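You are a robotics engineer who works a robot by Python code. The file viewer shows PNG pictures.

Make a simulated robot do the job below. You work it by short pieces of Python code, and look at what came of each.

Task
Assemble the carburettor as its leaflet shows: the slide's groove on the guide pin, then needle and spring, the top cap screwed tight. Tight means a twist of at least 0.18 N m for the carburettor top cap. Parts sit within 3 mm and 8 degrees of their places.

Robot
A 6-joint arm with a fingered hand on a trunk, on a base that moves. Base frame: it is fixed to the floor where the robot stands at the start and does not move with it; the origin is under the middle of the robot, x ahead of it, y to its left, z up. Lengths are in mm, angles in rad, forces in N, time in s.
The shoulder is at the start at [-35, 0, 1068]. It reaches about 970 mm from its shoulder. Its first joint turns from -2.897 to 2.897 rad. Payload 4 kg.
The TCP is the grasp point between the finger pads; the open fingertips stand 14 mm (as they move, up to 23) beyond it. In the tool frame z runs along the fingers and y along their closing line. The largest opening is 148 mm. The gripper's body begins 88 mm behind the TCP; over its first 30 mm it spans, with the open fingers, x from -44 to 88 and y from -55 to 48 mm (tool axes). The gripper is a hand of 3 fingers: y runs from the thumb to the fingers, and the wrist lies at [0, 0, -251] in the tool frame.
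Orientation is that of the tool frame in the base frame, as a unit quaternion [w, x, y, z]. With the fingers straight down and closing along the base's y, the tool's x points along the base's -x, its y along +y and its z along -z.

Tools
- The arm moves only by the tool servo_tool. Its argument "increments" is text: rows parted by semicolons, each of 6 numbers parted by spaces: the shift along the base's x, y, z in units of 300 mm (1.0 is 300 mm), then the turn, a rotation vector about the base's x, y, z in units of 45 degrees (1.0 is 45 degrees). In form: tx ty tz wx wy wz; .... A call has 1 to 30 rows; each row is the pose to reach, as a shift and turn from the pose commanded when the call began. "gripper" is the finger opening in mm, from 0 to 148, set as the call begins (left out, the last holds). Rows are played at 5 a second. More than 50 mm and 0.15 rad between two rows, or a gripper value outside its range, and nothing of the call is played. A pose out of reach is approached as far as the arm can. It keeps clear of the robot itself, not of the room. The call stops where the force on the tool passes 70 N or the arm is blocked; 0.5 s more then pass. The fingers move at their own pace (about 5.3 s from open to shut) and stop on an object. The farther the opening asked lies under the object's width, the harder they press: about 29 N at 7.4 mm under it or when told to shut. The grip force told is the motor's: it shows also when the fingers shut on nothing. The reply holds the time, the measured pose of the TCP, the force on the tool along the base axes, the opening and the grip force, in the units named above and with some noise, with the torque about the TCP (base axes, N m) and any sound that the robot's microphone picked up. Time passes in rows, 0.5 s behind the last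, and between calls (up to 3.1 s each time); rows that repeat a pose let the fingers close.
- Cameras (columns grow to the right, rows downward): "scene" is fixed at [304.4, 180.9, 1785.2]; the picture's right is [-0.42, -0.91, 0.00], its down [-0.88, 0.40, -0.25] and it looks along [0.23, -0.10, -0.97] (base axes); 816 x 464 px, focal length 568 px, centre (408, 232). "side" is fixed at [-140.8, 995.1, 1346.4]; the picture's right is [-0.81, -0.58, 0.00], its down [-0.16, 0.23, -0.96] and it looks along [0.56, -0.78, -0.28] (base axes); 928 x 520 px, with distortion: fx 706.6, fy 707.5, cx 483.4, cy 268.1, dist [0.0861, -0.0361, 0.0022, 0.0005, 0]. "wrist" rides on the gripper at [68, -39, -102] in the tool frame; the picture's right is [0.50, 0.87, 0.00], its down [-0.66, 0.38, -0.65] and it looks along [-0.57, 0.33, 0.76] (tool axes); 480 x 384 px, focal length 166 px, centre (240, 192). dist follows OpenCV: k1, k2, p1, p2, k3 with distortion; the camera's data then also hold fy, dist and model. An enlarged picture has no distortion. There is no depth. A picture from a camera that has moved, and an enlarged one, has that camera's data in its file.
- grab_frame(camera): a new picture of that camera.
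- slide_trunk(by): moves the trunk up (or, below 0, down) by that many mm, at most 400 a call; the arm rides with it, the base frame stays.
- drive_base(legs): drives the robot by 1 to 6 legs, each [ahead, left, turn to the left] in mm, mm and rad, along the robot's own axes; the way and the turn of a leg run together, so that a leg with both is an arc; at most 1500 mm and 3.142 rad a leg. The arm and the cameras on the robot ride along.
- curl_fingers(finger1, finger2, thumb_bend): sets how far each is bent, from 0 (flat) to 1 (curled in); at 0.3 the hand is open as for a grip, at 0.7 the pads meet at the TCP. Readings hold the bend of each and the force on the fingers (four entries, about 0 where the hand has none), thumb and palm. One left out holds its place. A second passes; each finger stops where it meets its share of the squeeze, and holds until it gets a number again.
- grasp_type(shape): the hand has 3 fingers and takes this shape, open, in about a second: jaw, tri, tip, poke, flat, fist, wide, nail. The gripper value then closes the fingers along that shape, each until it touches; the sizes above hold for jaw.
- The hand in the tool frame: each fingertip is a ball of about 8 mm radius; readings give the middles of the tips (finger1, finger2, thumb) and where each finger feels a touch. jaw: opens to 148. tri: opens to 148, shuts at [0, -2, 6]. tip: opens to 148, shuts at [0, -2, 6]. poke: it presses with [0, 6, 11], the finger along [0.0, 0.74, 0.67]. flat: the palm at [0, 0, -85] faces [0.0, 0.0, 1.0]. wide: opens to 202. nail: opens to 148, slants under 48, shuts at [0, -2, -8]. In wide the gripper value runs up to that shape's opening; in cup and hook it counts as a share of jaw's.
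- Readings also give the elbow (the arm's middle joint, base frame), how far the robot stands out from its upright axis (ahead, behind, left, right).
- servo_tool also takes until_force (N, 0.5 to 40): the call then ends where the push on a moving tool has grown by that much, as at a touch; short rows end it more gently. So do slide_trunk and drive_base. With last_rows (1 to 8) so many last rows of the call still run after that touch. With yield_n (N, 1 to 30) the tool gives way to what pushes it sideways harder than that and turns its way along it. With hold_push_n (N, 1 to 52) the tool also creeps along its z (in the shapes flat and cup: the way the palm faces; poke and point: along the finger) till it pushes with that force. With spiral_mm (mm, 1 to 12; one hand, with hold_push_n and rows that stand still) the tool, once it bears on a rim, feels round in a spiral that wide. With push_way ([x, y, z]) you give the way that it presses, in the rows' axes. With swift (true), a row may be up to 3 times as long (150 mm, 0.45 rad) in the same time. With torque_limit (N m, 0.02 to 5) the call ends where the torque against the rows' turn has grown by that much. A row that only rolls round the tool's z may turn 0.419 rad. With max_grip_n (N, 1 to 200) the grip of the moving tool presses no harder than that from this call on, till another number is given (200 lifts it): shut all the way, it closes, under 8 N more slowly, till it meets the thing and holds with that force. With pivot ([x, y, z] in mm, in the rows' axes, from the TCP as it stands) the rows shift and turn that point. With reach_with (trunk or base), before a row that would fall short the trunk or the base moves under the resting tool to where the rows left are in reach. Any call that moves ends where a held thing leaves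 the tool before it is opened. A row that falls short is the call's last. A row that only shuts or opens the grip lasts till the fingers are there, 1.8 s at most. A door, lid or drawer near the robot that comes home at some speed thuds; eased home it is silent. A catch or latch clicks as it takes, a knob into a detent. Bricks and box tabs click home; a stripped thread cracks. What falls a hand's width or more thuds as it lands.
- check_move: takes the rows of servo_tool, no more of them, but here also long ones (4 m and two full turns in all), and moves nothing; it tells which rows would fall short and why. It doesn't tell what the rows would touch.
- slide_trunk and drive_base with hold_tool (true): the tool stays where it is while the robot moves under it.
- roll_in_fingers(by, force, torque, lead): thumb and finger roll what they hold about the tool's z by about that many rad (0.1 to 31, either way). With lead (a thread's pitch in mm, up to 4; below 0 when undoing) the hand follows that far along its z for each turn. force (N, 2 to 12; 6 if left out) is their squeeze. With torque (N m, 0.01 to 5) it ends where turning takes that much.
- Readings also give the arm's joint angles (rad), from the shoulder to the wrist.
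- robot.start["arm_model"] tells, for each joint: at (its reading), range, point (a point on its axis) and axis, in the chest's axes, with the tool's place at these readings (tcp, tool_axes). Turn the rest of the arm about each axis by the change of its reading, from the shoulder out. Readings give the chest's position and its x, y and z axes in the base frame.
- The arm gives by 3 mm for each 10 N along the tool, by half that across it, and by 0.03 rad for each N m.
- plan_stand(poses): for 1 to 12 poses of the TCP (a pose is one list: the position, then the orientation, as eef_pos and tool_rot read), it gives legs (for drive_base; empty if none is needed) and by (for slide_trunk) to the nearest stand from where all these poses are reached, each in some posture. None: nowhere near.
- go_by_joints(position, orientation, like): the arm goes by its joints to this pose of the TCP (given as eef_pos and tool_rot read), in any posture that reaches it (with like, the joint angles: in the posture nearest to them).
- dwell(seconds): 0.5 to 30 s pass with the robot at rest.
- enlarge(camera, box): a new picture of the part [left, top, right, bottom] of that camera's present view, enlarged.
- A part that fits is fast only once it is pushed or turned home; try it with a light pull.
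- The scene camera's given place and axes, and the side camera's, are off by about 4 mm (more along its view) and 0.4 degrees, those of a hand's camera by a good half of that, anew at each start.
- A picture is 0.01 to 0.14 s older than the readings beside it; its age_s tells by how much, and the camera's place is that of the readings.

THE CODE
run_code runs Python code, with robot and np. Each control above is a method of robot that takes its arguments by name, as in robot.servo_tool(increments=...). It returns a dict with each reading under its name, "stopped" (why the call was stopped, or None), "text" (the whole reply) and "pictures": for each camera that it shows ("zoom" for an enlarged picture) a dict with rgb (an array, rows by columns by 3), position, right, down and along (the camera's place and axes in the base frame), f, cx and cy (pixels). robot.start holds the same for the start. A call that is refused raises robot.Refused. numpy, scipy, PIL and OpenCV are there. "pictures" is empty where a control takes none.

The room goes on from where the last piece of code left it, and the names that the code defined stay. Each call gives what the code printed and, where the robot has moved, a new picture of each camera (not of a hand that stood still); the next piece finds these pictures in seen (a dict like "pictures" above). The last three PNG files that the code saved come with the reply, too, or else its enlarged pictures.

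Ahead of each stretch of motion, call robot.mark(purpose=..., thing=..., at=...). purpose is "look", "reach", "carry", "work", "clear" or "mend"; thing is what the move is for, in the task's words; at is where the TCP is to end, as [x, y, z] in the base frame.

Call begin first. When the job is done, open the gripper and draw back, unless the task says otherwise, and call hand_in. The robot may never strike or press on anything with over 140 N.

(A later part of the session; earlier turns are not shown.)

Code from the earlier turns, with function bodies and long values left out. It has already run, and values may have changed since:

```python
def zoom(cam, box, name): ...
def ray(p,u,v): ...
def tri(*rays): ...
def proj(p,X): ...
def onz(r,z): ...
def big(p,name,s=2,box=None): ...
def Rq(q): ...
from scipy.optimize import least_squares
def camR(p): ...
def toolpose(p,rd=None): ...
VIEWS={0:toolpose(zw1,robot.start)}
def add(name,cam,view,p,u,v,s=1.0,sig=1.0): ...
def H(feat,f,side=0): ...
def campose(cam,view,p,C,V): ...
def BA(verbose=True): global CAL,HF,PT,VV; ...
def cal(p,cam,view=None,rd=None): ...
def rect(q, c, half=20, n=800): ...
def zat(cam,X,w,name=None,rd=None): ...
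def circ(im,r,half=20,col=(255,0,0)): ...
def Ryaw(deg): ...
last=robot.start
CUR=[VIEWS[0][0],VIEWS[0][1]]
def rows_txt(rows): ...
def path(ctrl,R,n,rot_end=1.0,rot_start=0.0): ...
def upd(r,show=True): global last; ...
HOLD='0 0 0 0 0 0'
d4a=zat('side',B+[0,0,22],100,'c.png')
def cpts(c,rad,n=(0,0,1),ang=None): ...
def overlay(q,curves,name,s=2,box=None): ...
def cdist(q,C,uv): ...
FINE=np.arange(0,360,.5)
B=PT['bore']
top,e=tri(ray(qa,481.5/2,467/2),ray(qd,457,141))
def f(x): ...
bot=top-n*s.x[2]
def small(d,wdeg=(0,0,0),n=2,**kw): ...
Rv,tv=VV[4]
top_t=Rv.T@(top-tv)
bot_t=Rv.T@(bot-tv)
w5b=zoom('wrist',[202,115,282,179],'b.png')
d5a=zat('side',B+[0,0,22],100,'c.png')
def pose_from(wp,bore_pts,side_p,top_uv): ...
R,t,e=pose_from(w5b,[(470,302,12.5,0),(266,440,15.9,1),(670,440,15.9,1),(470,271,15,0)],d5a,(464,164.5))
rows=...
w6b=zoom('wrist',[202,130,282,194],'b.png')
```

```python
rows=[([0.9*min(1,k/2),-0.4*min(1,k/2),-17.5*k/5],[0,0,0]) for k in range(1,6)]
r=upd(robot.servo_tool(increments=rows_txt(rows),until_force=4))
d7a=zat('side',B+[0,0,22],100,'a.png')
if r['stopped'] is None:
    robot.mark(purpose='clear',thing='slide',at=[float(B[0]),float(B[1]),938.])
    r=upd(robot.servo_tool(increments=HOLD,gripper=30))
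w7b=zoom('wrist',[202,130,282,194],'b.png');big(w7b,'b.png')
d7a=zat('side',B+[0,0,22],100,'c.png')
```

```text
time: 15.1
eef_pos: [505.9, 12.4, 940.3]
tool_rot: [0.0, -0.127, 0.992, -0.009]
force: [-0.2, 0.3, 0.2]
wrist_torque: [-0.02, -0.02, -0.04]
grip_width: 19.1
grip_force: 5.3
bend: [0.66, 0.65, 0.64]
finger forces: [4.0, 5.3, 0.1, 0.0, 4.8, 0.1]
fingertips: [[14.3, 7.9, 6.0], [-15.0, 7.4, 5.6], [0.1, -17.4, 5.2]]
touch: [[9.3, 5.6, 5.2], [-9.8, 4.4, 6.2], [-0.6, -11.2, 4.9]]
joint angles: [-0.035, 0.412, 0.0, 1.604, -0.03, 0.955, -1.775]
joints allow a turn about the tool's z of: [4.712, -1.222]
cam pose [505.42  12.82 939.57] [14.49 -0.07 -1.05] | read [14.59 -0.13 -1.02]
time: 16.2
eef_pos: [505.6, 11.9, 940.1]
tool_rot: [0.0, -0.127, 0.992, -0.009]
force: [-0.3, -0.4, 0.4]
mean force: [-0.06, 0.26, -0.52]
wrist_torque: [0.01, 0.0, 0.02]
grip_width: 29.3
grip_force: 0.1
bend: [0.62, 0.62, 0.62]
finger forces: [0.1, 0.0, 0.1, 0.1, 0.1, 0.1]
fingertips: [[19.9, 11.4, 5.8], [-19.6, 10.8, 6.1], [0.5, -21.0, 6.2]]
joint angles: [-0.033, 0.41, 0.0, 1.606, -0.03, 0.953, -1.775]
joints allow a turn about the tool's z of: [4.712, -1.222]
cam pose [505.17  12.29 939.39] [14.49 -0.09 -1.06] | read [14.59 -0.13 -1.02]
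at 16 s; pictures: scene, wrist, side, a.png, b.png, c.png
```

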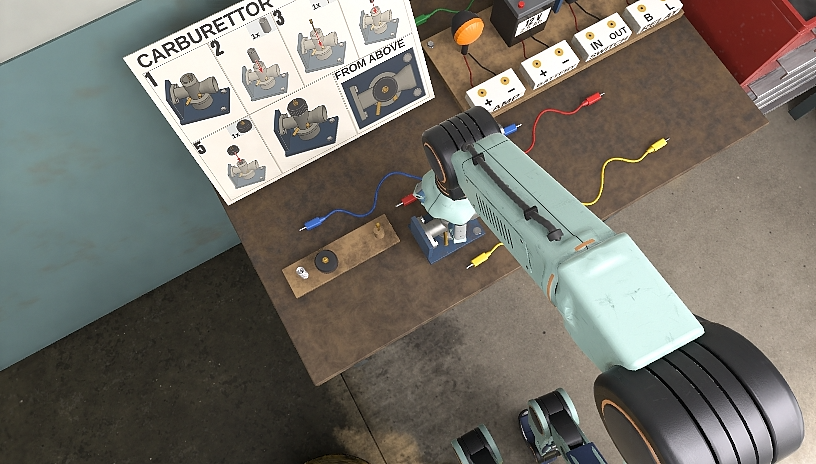

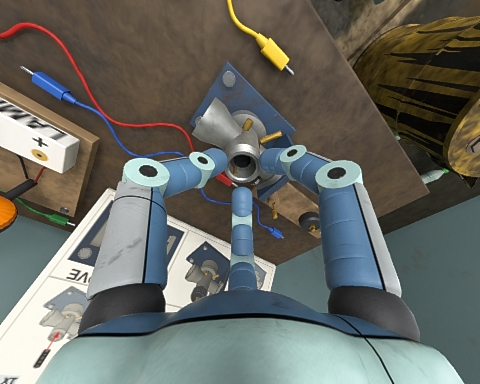

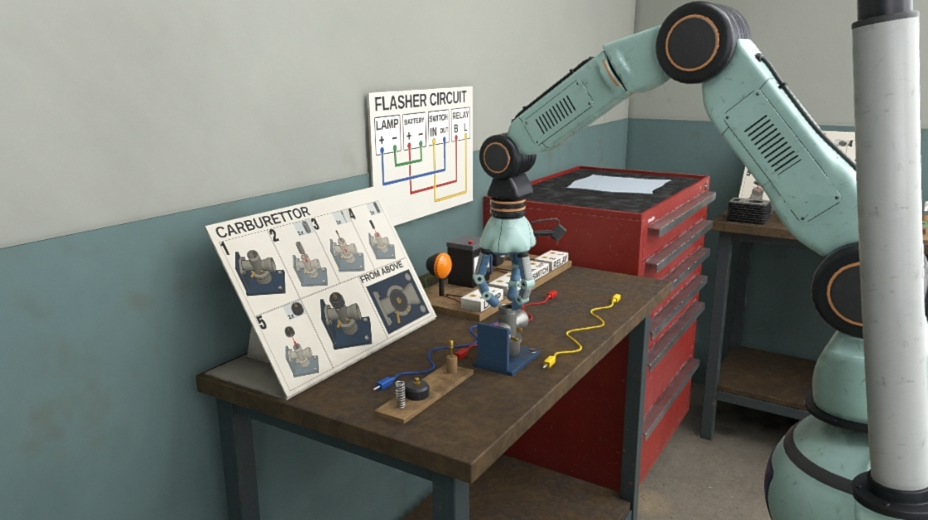

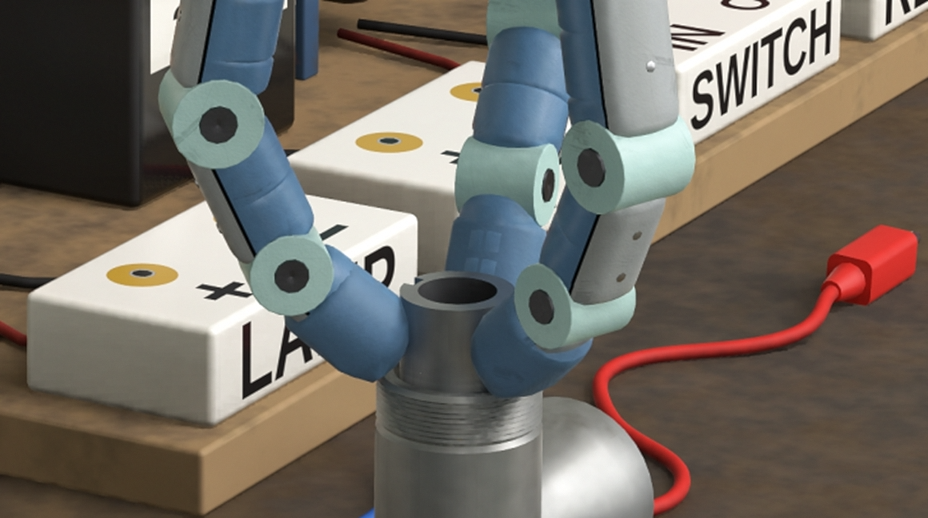

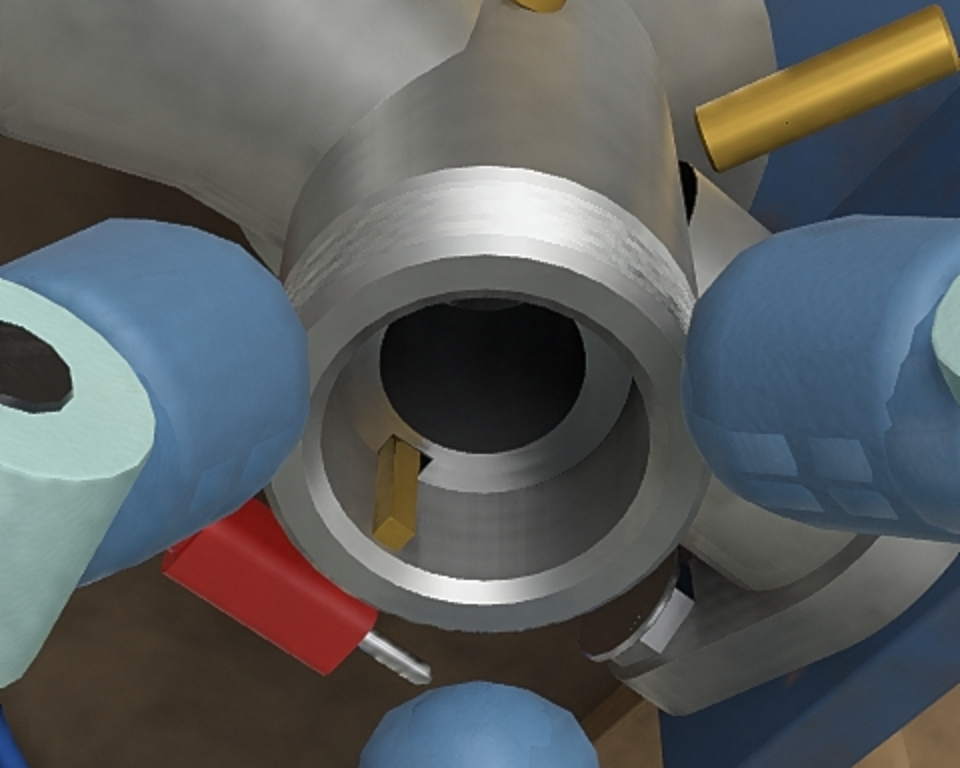

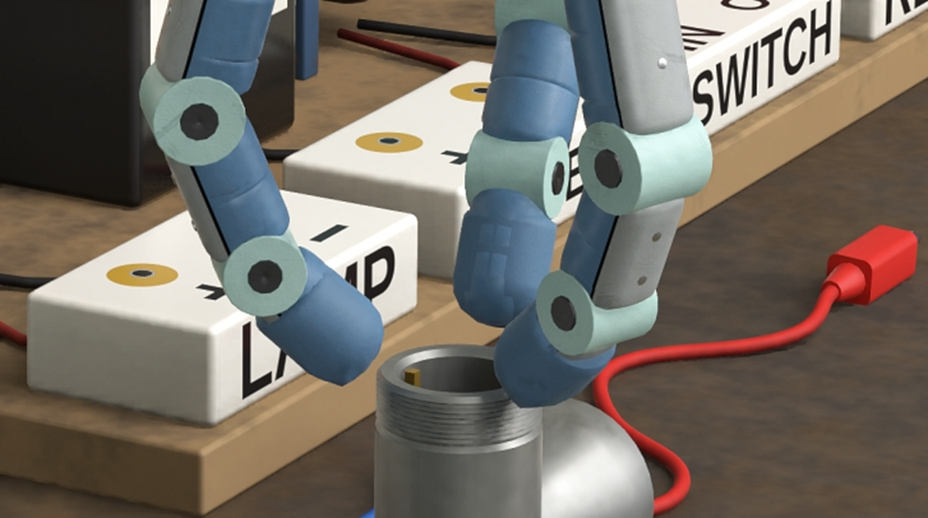

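```python
VIEWS[7]=toolpose(w7b,r)
q=cal(w7b,'wrist',rd=r)
f=lambda x:[cdist(q,cpts([x[0],x[1],B[2]],12.55,ang=FINE),np.array(p)/2) for p in[(487,290),(487,605),(303,445),(671,445)]]
s=least_squares(f,B[:2],diff_step=1e-5);print(s.x,s.fun)
f=lambda x:[cdist(q,cpts([s.x[0],s.x[1],x[0]],7.5,ang=FINE),np.array(p)/2) for p in[(483,453),(380,362),(586,362)]]
s2=least_squares(f,[910.],diff_step=1e-5);print('slide top z',s2.x,s2.fun)
N=PT['hold'];print(N,PT['needle'])
tgt=np.array([N[0]-0.3,N[1],884.])
rows=path([[B[0],B[1],975],[N[0],N[1],985],[N[0],N[1],960],tgt],Ryaw(20),12,0.8)
for d,w in rows: print(CUR[1]+d)
robot.mark(purpose='reach',thing='needle',at=[float(v) for v in tgt])
r=upd(robot.servo_tool(increments=rows_txt(rows),gripper=20))
w8=zoom('wrist',[202,135,282,199],'b.png');big(w8,'b.png')
d8=zat('side',N+[0,0,15],90,'c.png')
print(2*proj(cal(w8,'wrist',rd=r),PT['needle']),2*proj(cal(w8,'wrist',rd=r),PT['hold']))
```

```text
[506.55  12.65] [1.14 1.79 1.89 1.87]
slide top z [909.94] [-0.15  3.4  -1.16]
[546.38 121.58 854.95] [548.41 120.56 882.81]
[505.65  12.57 943.48]
[507.74  17.73 952.19]
[512.46  30.07 960.71]
[519.07  47.69 966.76]
[526.84  68.6  969.25]
[534.98  90.66 966.14]
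[541.83 109.37 953.68]
[545.12 118.48 933.63]
[545.99 121.04 914.04]
[546.11 121.53 898.24]
[546.09 121.58 887.78]
[546.08 121.58 884.  ]
time: 19.0
eef_pos: [547.5, 122.4, 883.3]
tool_rot: [0.0, -0.173, 0.985, 0.0]
force: [0.1, 0.1, -0.2]
wrist_torque: [0.02, -0.03, -0.01]
grip_width: 20.3
grip_force: 0.2
bend: [0.65, 0.65, 0.64]
finger forces: [0.0, 0.0, 0.1, 0.1, 0.1, 0.1]
fingertips: [[15.3, 9.0, 6.3], [-14.5, 9.3, 6.2], [-0.1, -18.1, 6.1]]
joint angles: [-0.213, 0.62, 0.0, 1.407, -0.042, 0.946, -1.684]
joints allow a turn about the tool's z of: [4.712, -1.222]
cam pose [545.91 122.36 883.23] [19.99 -0.03  0.19] | read [19.92  0.   -0.  ]
[452.9  520.77] [483.71 287.69]
at 19 s; pictures: scene, wrist, side, b.png, c.png
```

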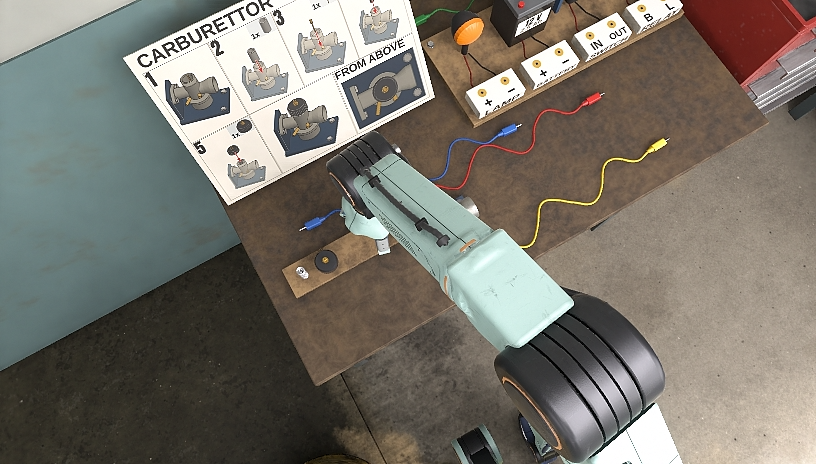

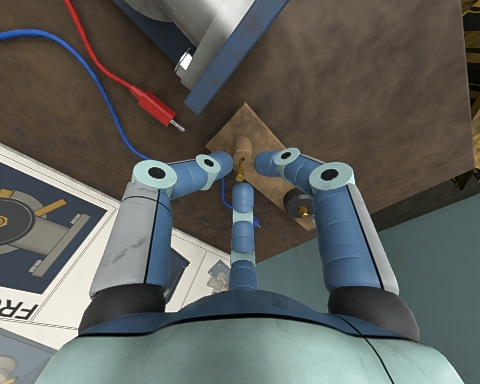

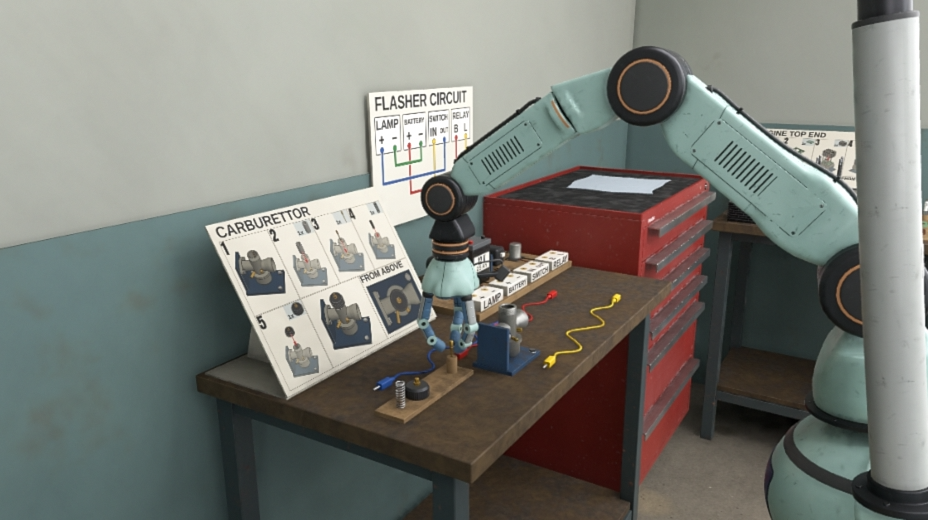

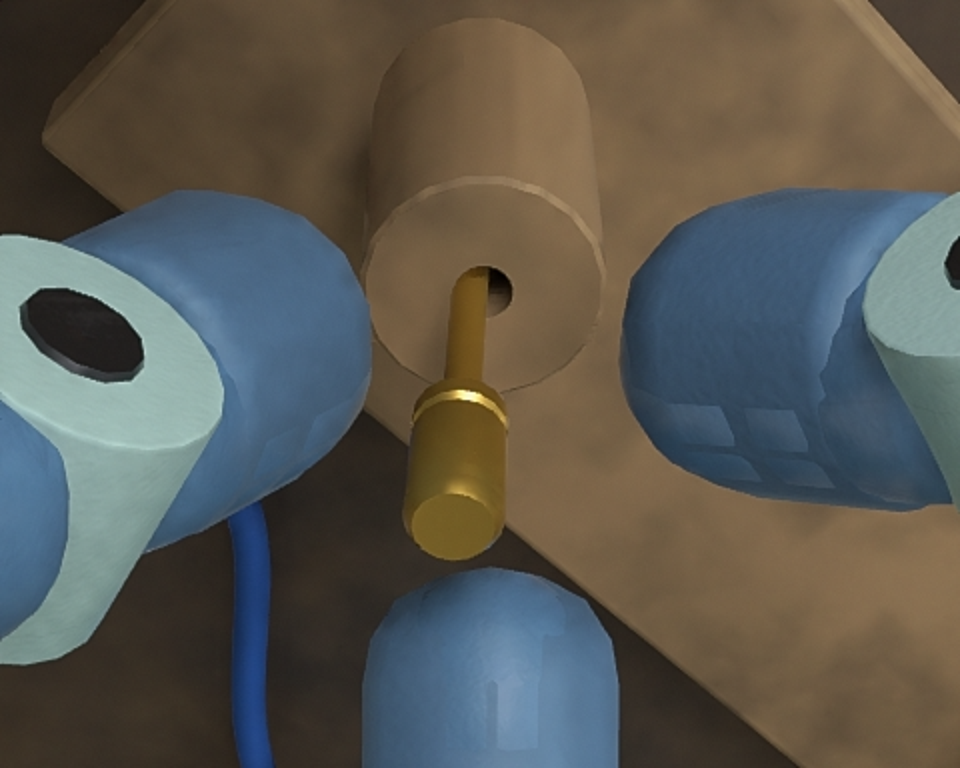

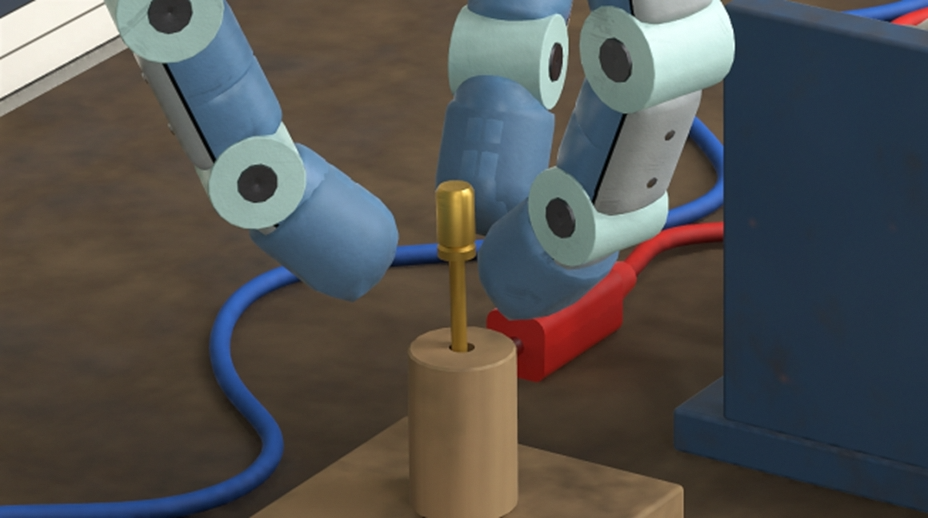

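```python
r=upd(robot.servo_tool(increments=HOLD,gripper=0,max_grip_n=7.5))
w9=zoom('wrist',[202,135,282,199],'b.png');big(w9,'b.png')
d9=zat('side',N+[0,0,15],90,'c.png')
```

```text
time: 20.4
eef_pos: [547.4, 122.4, 883.5]
tool_rot: [0.0, -0.173, 0.985, 0.0]
force: [-0.5, -0.1, 0.1]
mean force: [0.33, -0.11, 0.24]
wrist_torque: [-0.01, 0.01, 0.0]
grip_width: 2.8
grip_force: 7.6
bend: [0.69, 0.7, 0.69]
finger forces: [7.2, 6.9, 0.0, 0.0, 6.4, 0.0]
fingertips: [[9.6, 4.0, 5.4], [-7.3, 3.3, 6.1], [0.1, -7.6, 5.1]]
touch: [[4.4, 1.8, 5.9], [-2.2, 2.0, 6.0], [0.1, -2.4, 5.4]]
joint angles: [-0.213, 0.62, 0.0, 1.407, -0.042, 0.946, -1.684]
joints allow a turn about the tool's z of: [4.712, -1.222]
cam pose [545.85 122.27 883.46] [19.99 -0.05  0.2 ] | read [19.92  0.   -0.  ]
at 20 s; pictures: scene, wrist, side, b.png, c.png
```

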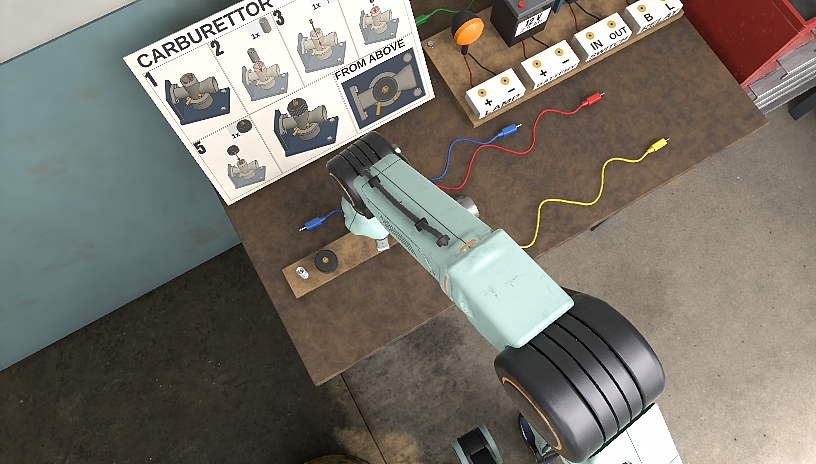

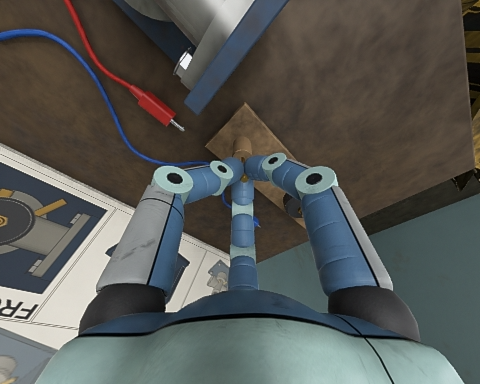

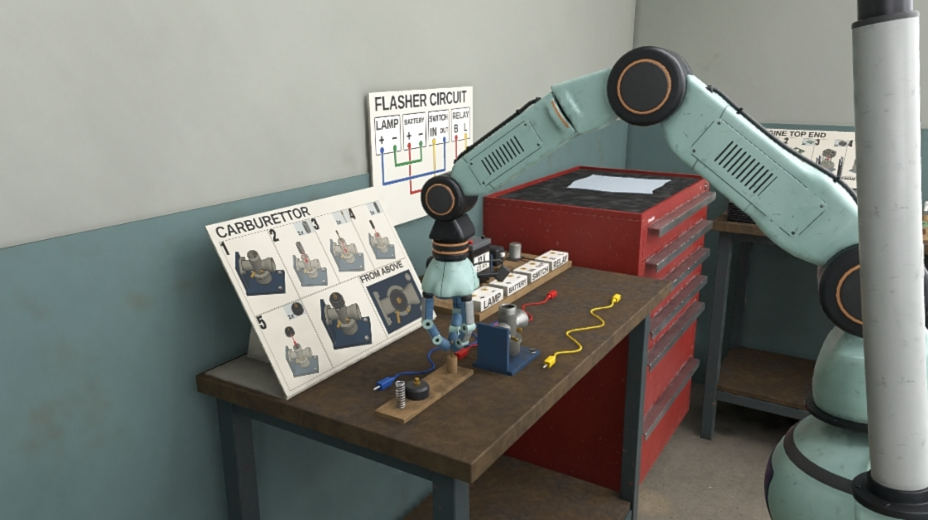

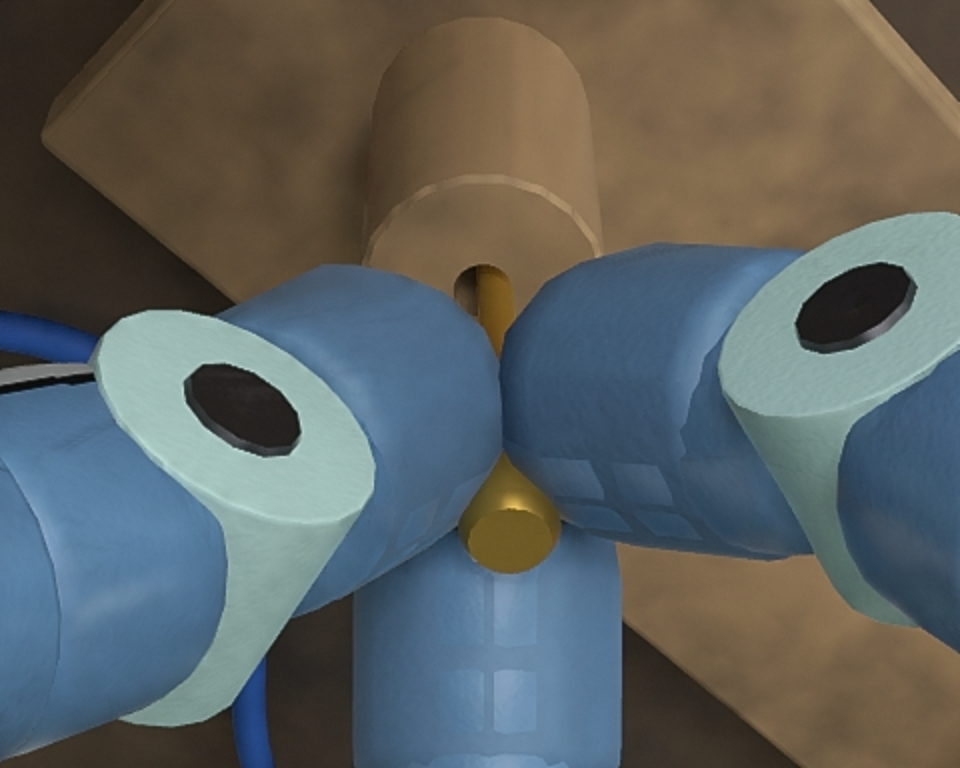

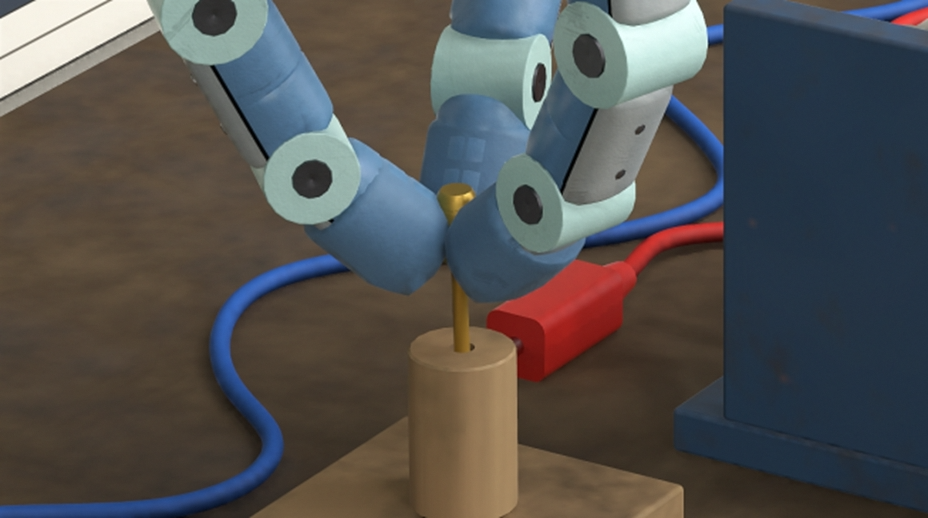

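```python
p=CUR[1].copy()
tgt=np.array([B[0]+0.3,B[1],986.])
rows=path([[p[0],p[1],960],[p[0],p[1],990],[p[0],p[1],1020],[B[0]+3,B[1]+10,1025],tgt],None,16)
for d,w in rows: print(CUR[1]+d)
robot.mark(purpose='carry',thing='needle',at=[float(B[0]),float(B[1]),937.])
r=upd(robot.servo_tool(increments=rows_txt(rows)))
w10=zoom('wrist',[202,125,282,189],'a.png');big(w10,'a.png')
d10=zat('side',B+[0,0,30],100,'b.png')
s10=zat('scene',B+[0,0,5],80,'c.png')
```

```text
[546.62 122.34 886.03]
[546.62 122.34 893.25]
[546.62 122.33 904.48]
[546.6  122.28 919.03]
[546.5  122.   936.25]
[546.06 120.82 955.42]
[544.58 116.84 975.48]
[540.77 106.58 993.46]
[ 534.63   89.96 1004.86]
[ 527.74   71.28 1009.72]
[ 521.14   53.27 1010.04]
[ 515.36   37.36 1007.05]
[ 510.83   24.72 1001.52]
[507.96  16.5  994.52]
[506.78  12.88 988.42]
[506.55  12.1  986.  ]
time: 24.1
eef_pos: [508.8, 13.2, 984.5]
tool_rot: [0.0, -0.173, 0.985, 0.0]
force: [0.5, -0.3, 1.0]
wrist_torque: [-0.01, -0.03, -0.01]
grip_width: 3.8
grip_force: 7.4
bend: [0.69, 0.7, 0.69]
finger forces: [6.8, 6.9, 0.0, 0.0, 6.0, 0.0]
fingertips: [[9.6, 4.0, 5.4], [-7.3, 3.3, 6.1], [0.1, -7.6, 5.1]]
touch: [[2.7, 3.2, 5.1], [-1.8, 2.0, 6.5], [0.1, -2.6, 5.5]]
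joint angles: [-0.024, 0.36, 0.0, 1.548, -0.002, 1.059, -1.894]
joints allow a turn about the tool's z of: [4.887, -1.047]
cam pose [507.59  13.01 985.21] [19.87 -0.05  0.06] | read [19.92  0.   -0.  ]
at 24 s; pictures: scene, wrist, side, a.png, b.png, c.png
```

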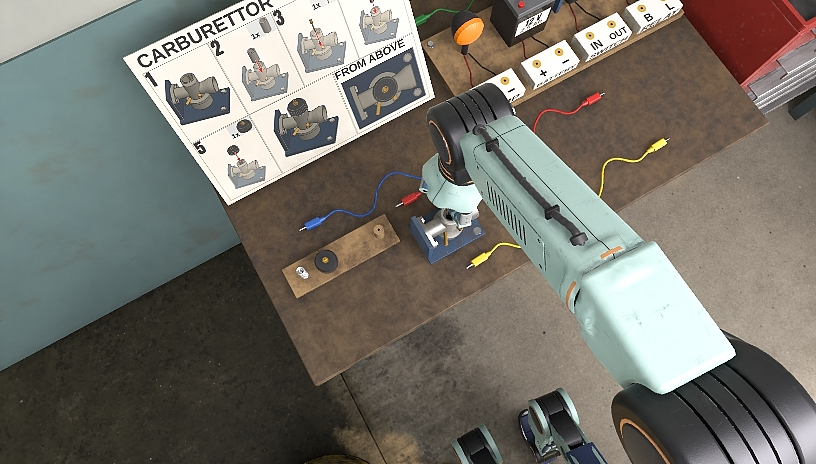

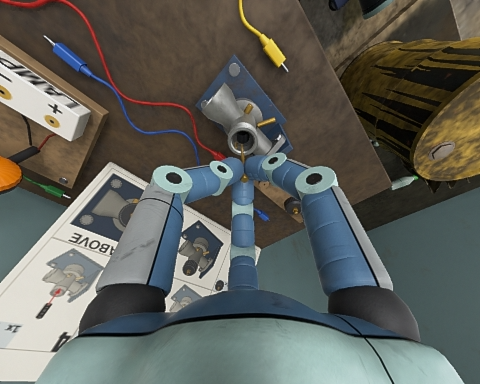

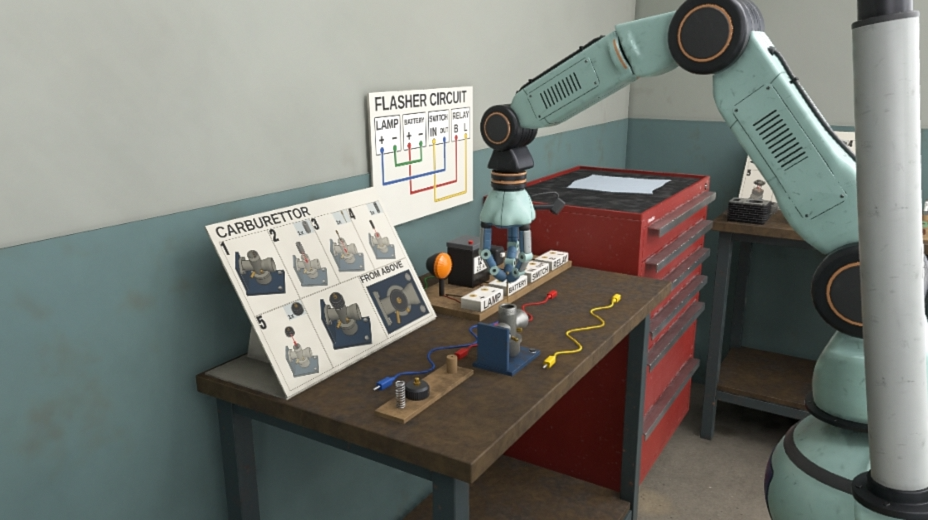

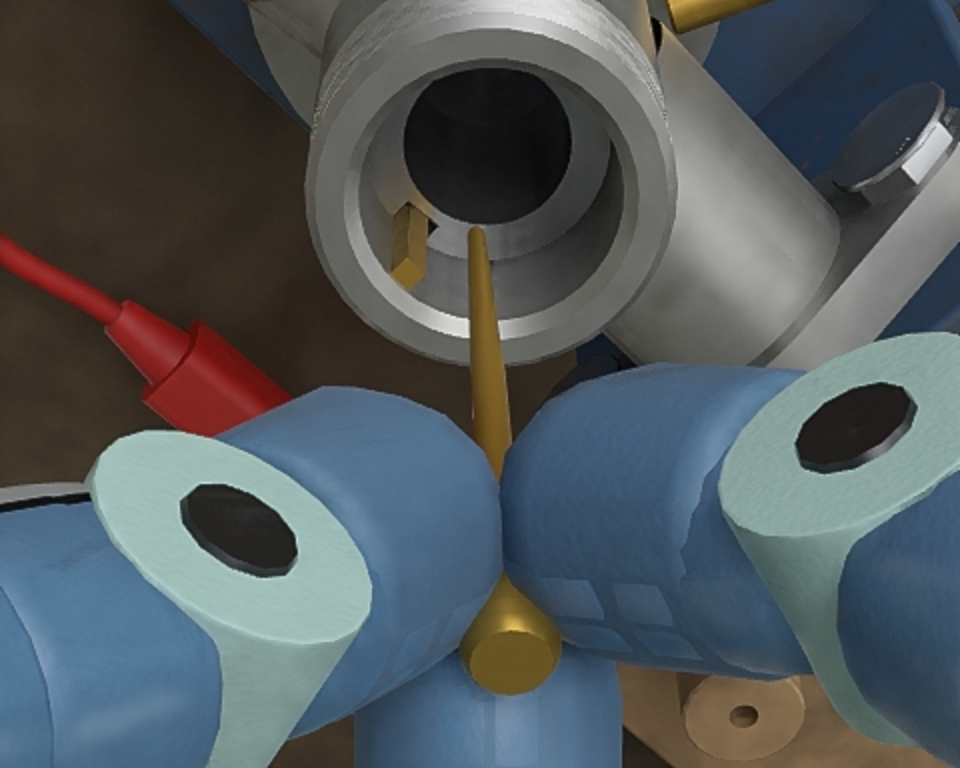

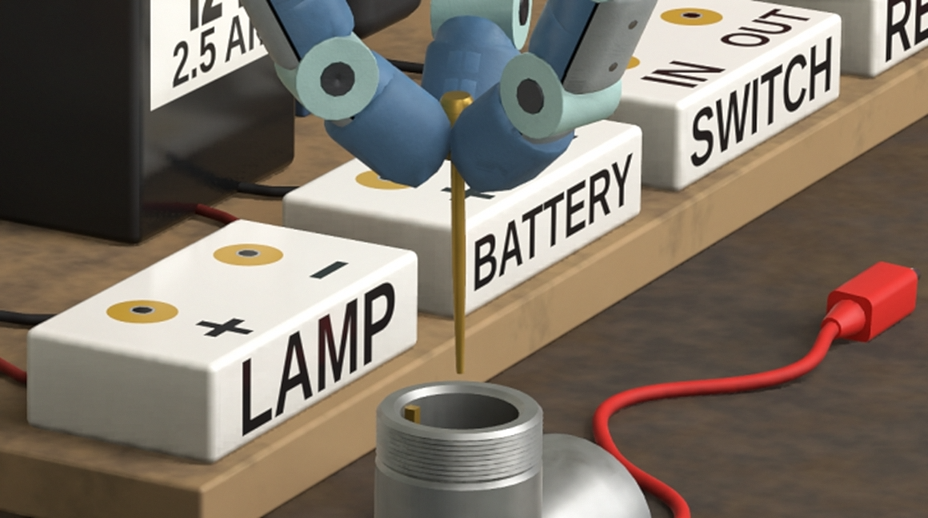

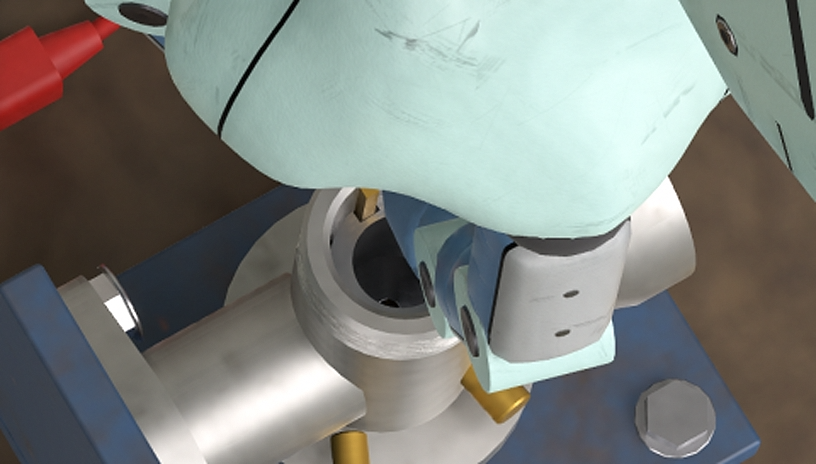

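```python
def bore_uv(wp,pts,rad=12.55):
    q=cal(wp,'wrist',rd=last)
    f=lambda x:[cdist(q,cpts([x[0],x[1],B[2]],x[2],ang=FINE),np.array(p)/2) for p in pts]
    s=least_squares(f,[B[0],B[1],rad],diff_step=1e-5);print(s.x,s.fun)
    return proj(q,[s.x[0],s.x[1],B[2]])
VIEWS[10]=toolpose(w10,r)
add('bore','wrist',10,w10,*bore_uv(w10,[(491,58),(491,340),(344,198),(639,198)]),1,.8)
add('hold','wrist',10,w10,743.5,716,2,1)
q=cal(w7b,'wrist');VV[7]=VIEWS[7];add('bore','wrist',7,w7b,*proj(cal(w7b,'wrist',7),[506.55,12.65,922.26]),1,.8)
BA(False);B=PT['bore'];print(B,VV[10][1])
qa=cal(w10,'wrist',10);qd=cal(d10,'side')
tip,e=tri(ray(qa,476.5/2,232/2),ray(qd,460,373));print(tip,e)
head,e=tri(ray(qa,510.5/2,662/2),ray(qd,457,96));print(head,e)
print(tri(ray(qa,*proj(qa,B)),ray(qd,460,410)))
```

```text
[507.16  12.87  12.7 ] [ 0.14  0.16 -0.14 -0.14]
[506.37  12.32 922.54] [507.59  12.8  984.66]
[507.    10.97 929.45] [0.13, 0.13]
[506.86  13.75 985.51] [0.12, 0.12]
(array([506.27,  12.26, 922.58]), [0.09, 0.09])
at 24 s; pictures: none, as the robot has not moved
```

```python
Rv,tv=VV[10]
top_t=Rv.T@(head-tv);bot_t=Rv.T@(tip-tv)
dx,dy=B[0]-tip[0]+0.2,B[1]-tip[1]+0.3
rows=[]
for k in range(1,7):
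    u=k/6;s=u*u*(3-2*u);a=min(1,k/3)
    rows.append(([dx*a,dy*a,-38*s],np.radians([2.8*a,0.1*a,0])))
r=upd(robot.servo_tool(increments=rows_txt(rows),pivot=[float(v) for v in tip-tv]))
w11=zoom('wrist',[202,130,282,194],'a.png');big(w11,'a.png')
d11=zat('side',B+[0,0,22],100,'b.png')
```

```text
time: 25.6
eef_pos: [507.4, 12.4, 946.1]
tool_rot: [0.001, -0.173, 0.985, 0.026]
force: [-0.1, -0.7, -0.2]
wrist_torque: [0.03, 0.01, 0.0]
grip_width: 3.8
grip_force: 7.8
bend: [0.69, 0.7, 0.69]
finger forces: [6.9, 7.0, 0.0, 0.0, 6.1, 0.1]
fingertips: [[9.6, 4.0, 5.4], [-7.3, 3.3, 6.1], [0.1, -7.6, 5.1]]
touch: [[3.0, 2.3, 5.0], [-2.1, 2.2, 6.7], [-0.2, -3.0, 5.0]]
joint angles: [0.002, 0.407, 0.0, 1.59, 0.063, 0.979, -1.957]
joints allow a turn about the tool's z of: [4.887, -1.047]
cam pose [506.41  12.49 945.38] [20.08  0.43  2.96] | read [19.91  0.4   2.95]
at 26 s; pictures: scene, wrist, side, a.png, b.png
```

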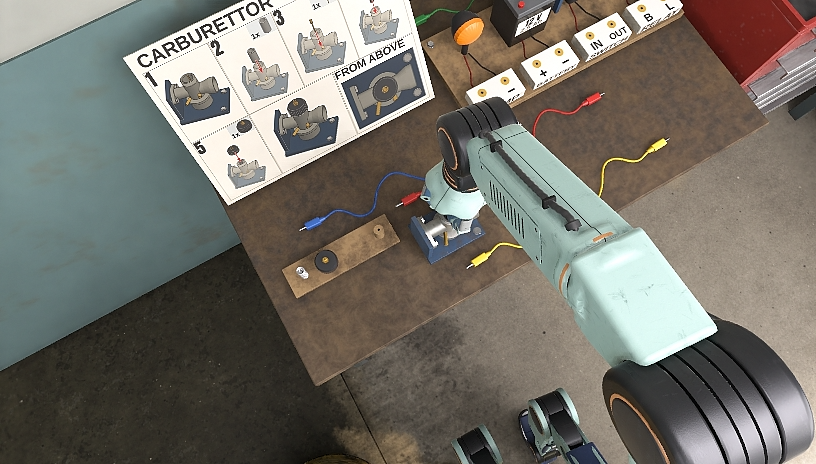

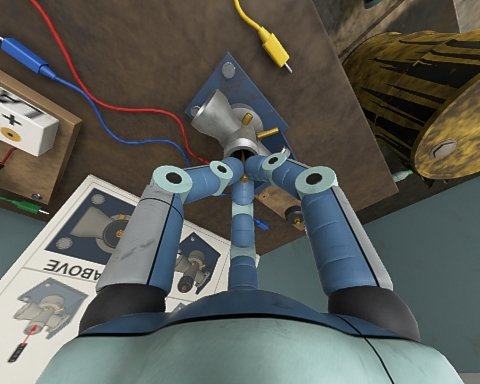

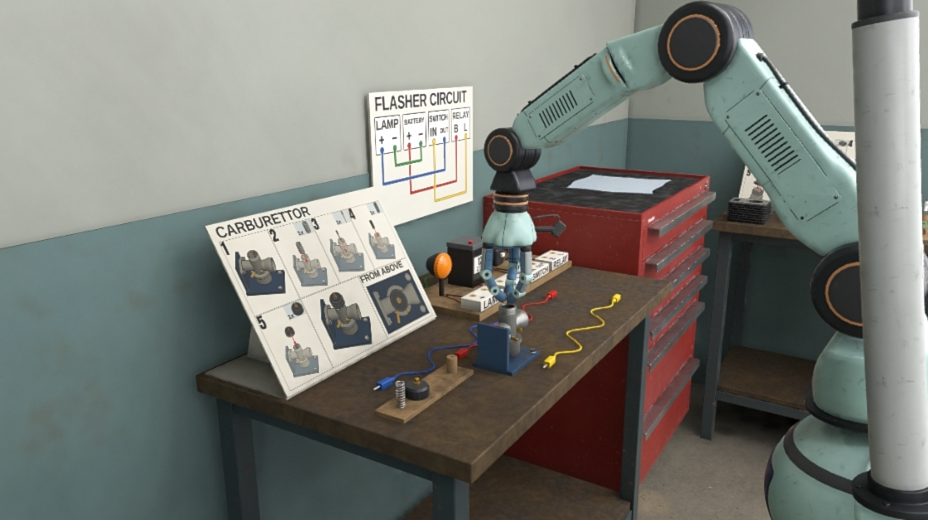

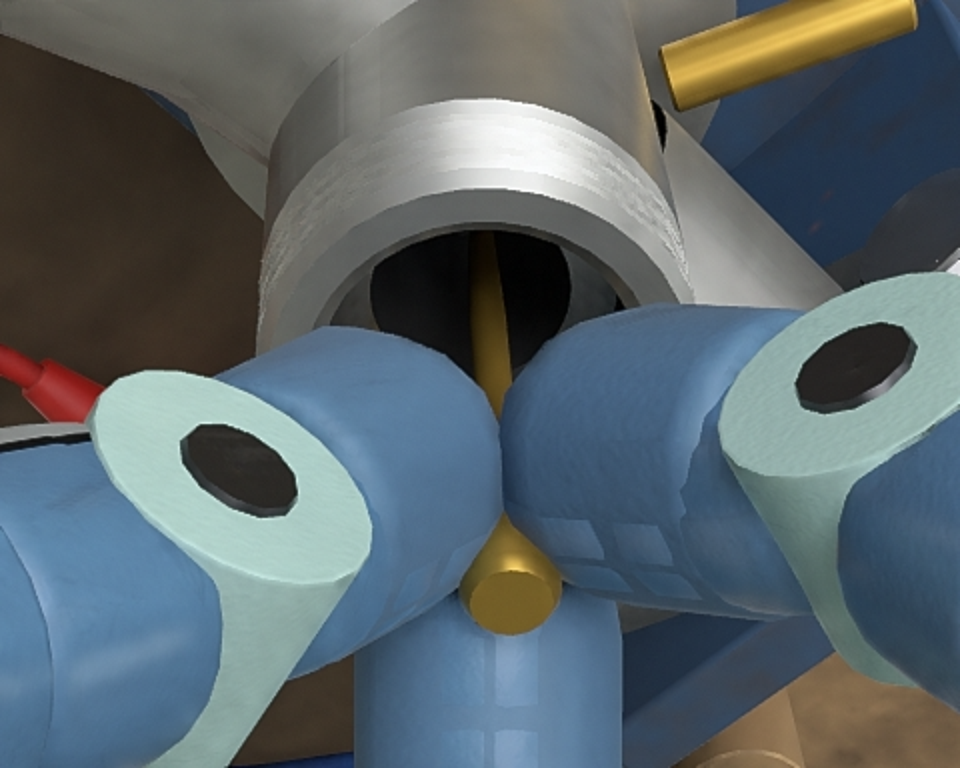

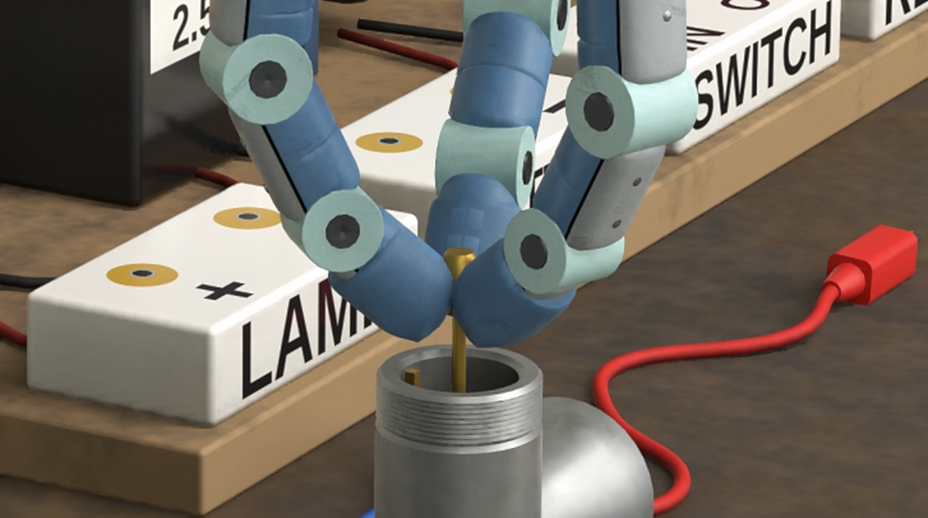

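```python
R,t,e=pose_from(w11,[(480,222,12.7,0),(256,350,15.9,1),(480,188,15.05,0),(371,290,7.6,12.4),(571,290,7.6,12.4)],d11,(460,252))
print(t,e,'top',t+R@top_t,'bot',t+R@bot_t,B)
```

```text
[506.49  12.13 946.25] [-0.85  0.17  0.01  0.1  -0.13  1.14  0.61] top [505.76  13.02 947.14] bot [505.45  13.09 891.01] [506.37  12.32 922.54]
at 26 s; pictures: none, as the robot has not moved
```

```python
rows=[([1.0,-0.9,-9.5*k/4],[0,0,0]) for k in range(1,5)]
r=upd(robot.servo_tool(increments=rows_txt(rows),until_force=2.5))
w12=zoom('wrist',[202,130,282,194],'a.png');big(w12,'a.png')
d12=zat('side',B+[0,0,22],100,'b.png')
```

```text
time: 26.8
eef_pos: [507.5, 8.4, 938.5]
tool_rot: [0.001, -0.173, 0.985, 0.026]
force: [0.4, -0.3, -0.5]
wrist_torque: [-0.02, 0.0, -0.01]
grip_width: 4.0
grip_force: 7.4
bend: [0.69, 0.7, 0.69]
finger forces: [7.3, 7.2, 0.1, 0.1, 5.7, 0.0]
fingertips: [[9.2, 4.2, 4.4], [-7.3, 4.2, 5.1], [0.1, -7.6, 5.1]]
touch: [[4.3, 1.7, 5.5], [-2.0, 1.4, 5.0], [-0.3, -2.3, 5.2]]
joint angles: [0.005, 0.419, 0.0, 1.599, 0.065, 0.96, -1.962]
joints allow a turn about the tool's z of: [4.887, -1.047]
cam pose [507.01  10.59 937.3 ] [19.92  0.35  2.93] | read [19.91  0.4   2.95]
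at 27 s; pictures: scene, wrist, side, a.png, b.png
```

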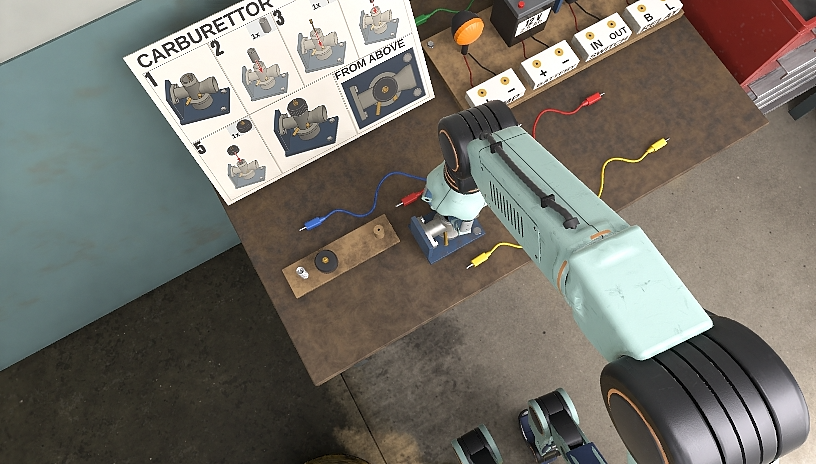

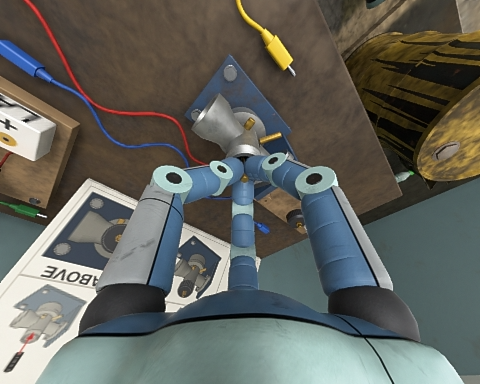

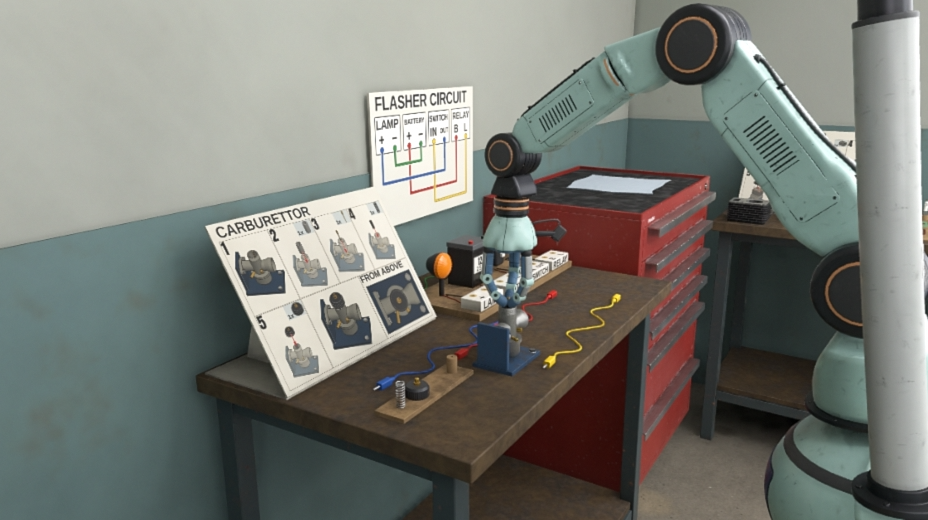

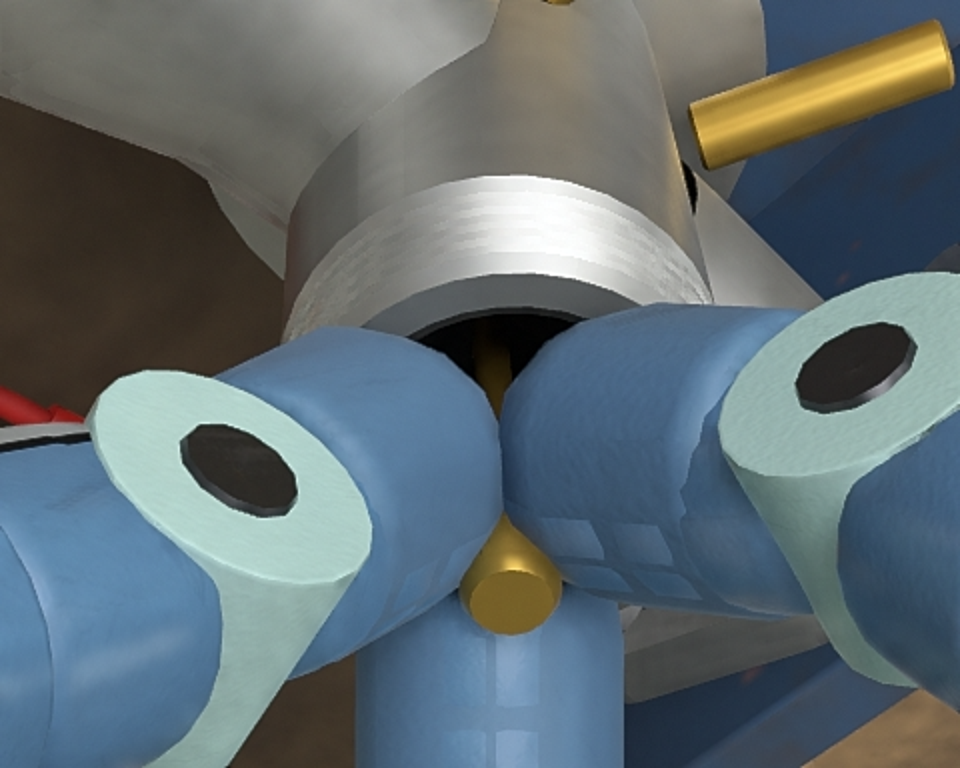

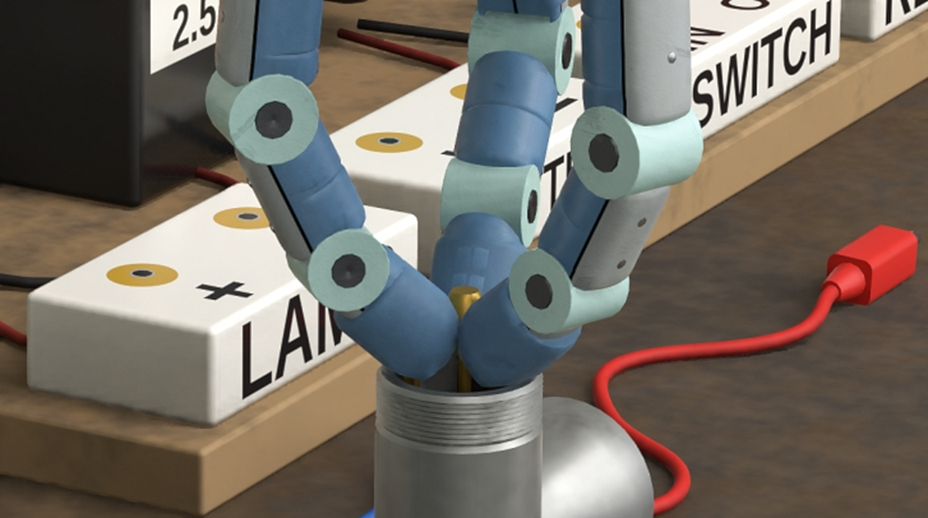

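```python
R,t,e=pose_from(w12,[(505,307,12.7,0),(505,273,15.05,0),(362,329,15.05,0),(645,305,15.05,0)],d12,(465,290))
print(t,e,'top',t+R@top_t,'bot',t+R@bot_t,B)
```

```text
[507.04   9.6  937.89] [-0.5   0.25  0.1  -0.24  0.54  0.3 ] top [506.31  10.5  938.78] bot [506.07  10.53 882.65] [506.37  12.32 922.54]
at 27 s; pictures: none, as the robot has not moved
```

```python
r=small([0.2,0.9,-0.6],n=1,until_force=2.5)
w13=zoom('wrist',[202,130,282,194],'a.png');big(w13,'a.png')
d13=zat('side',B+[0,0,22],100,'b.png')
```

```text
time: 27.4
eef_pos: [506.7, 11.3, 936.6]
tool_rot: [0.001, -0.173, 0.985, 0.026]
force: [0.1, 0.0, 0.6]
wrist_torque: [0.06, 0.0, 0.0]
grip_width: 4.1
grip_force: 7.6
bend: [0.69, 0.7, 0.69]
finger forces: [7.4, 7.0, 0.1, 0.0, 6.0, 0.1]
fingertips: [[9.2, 4.2, 4.4], [-7.0, 4.3, 5.6], [0.1, -7.6, 5.1]]
touch: [[4.8, 2.2, 5.2], [-1.6, 1.6, 5.0], [-0.5, -2.9, 5.4]]
joint angles: [0.003, 0.421, 0.0, 1.597, 0.063, 0.958, -1.96]
joints allow a turn about the tool's z of: [4.887, -1.047]
cam pose [506.22  11.46 936.72] [20.06  0.26  2.96] | read [19.91  0.4   2.95]
at 27 s; pictures: scene, wrist, side, a.png, b.png
```

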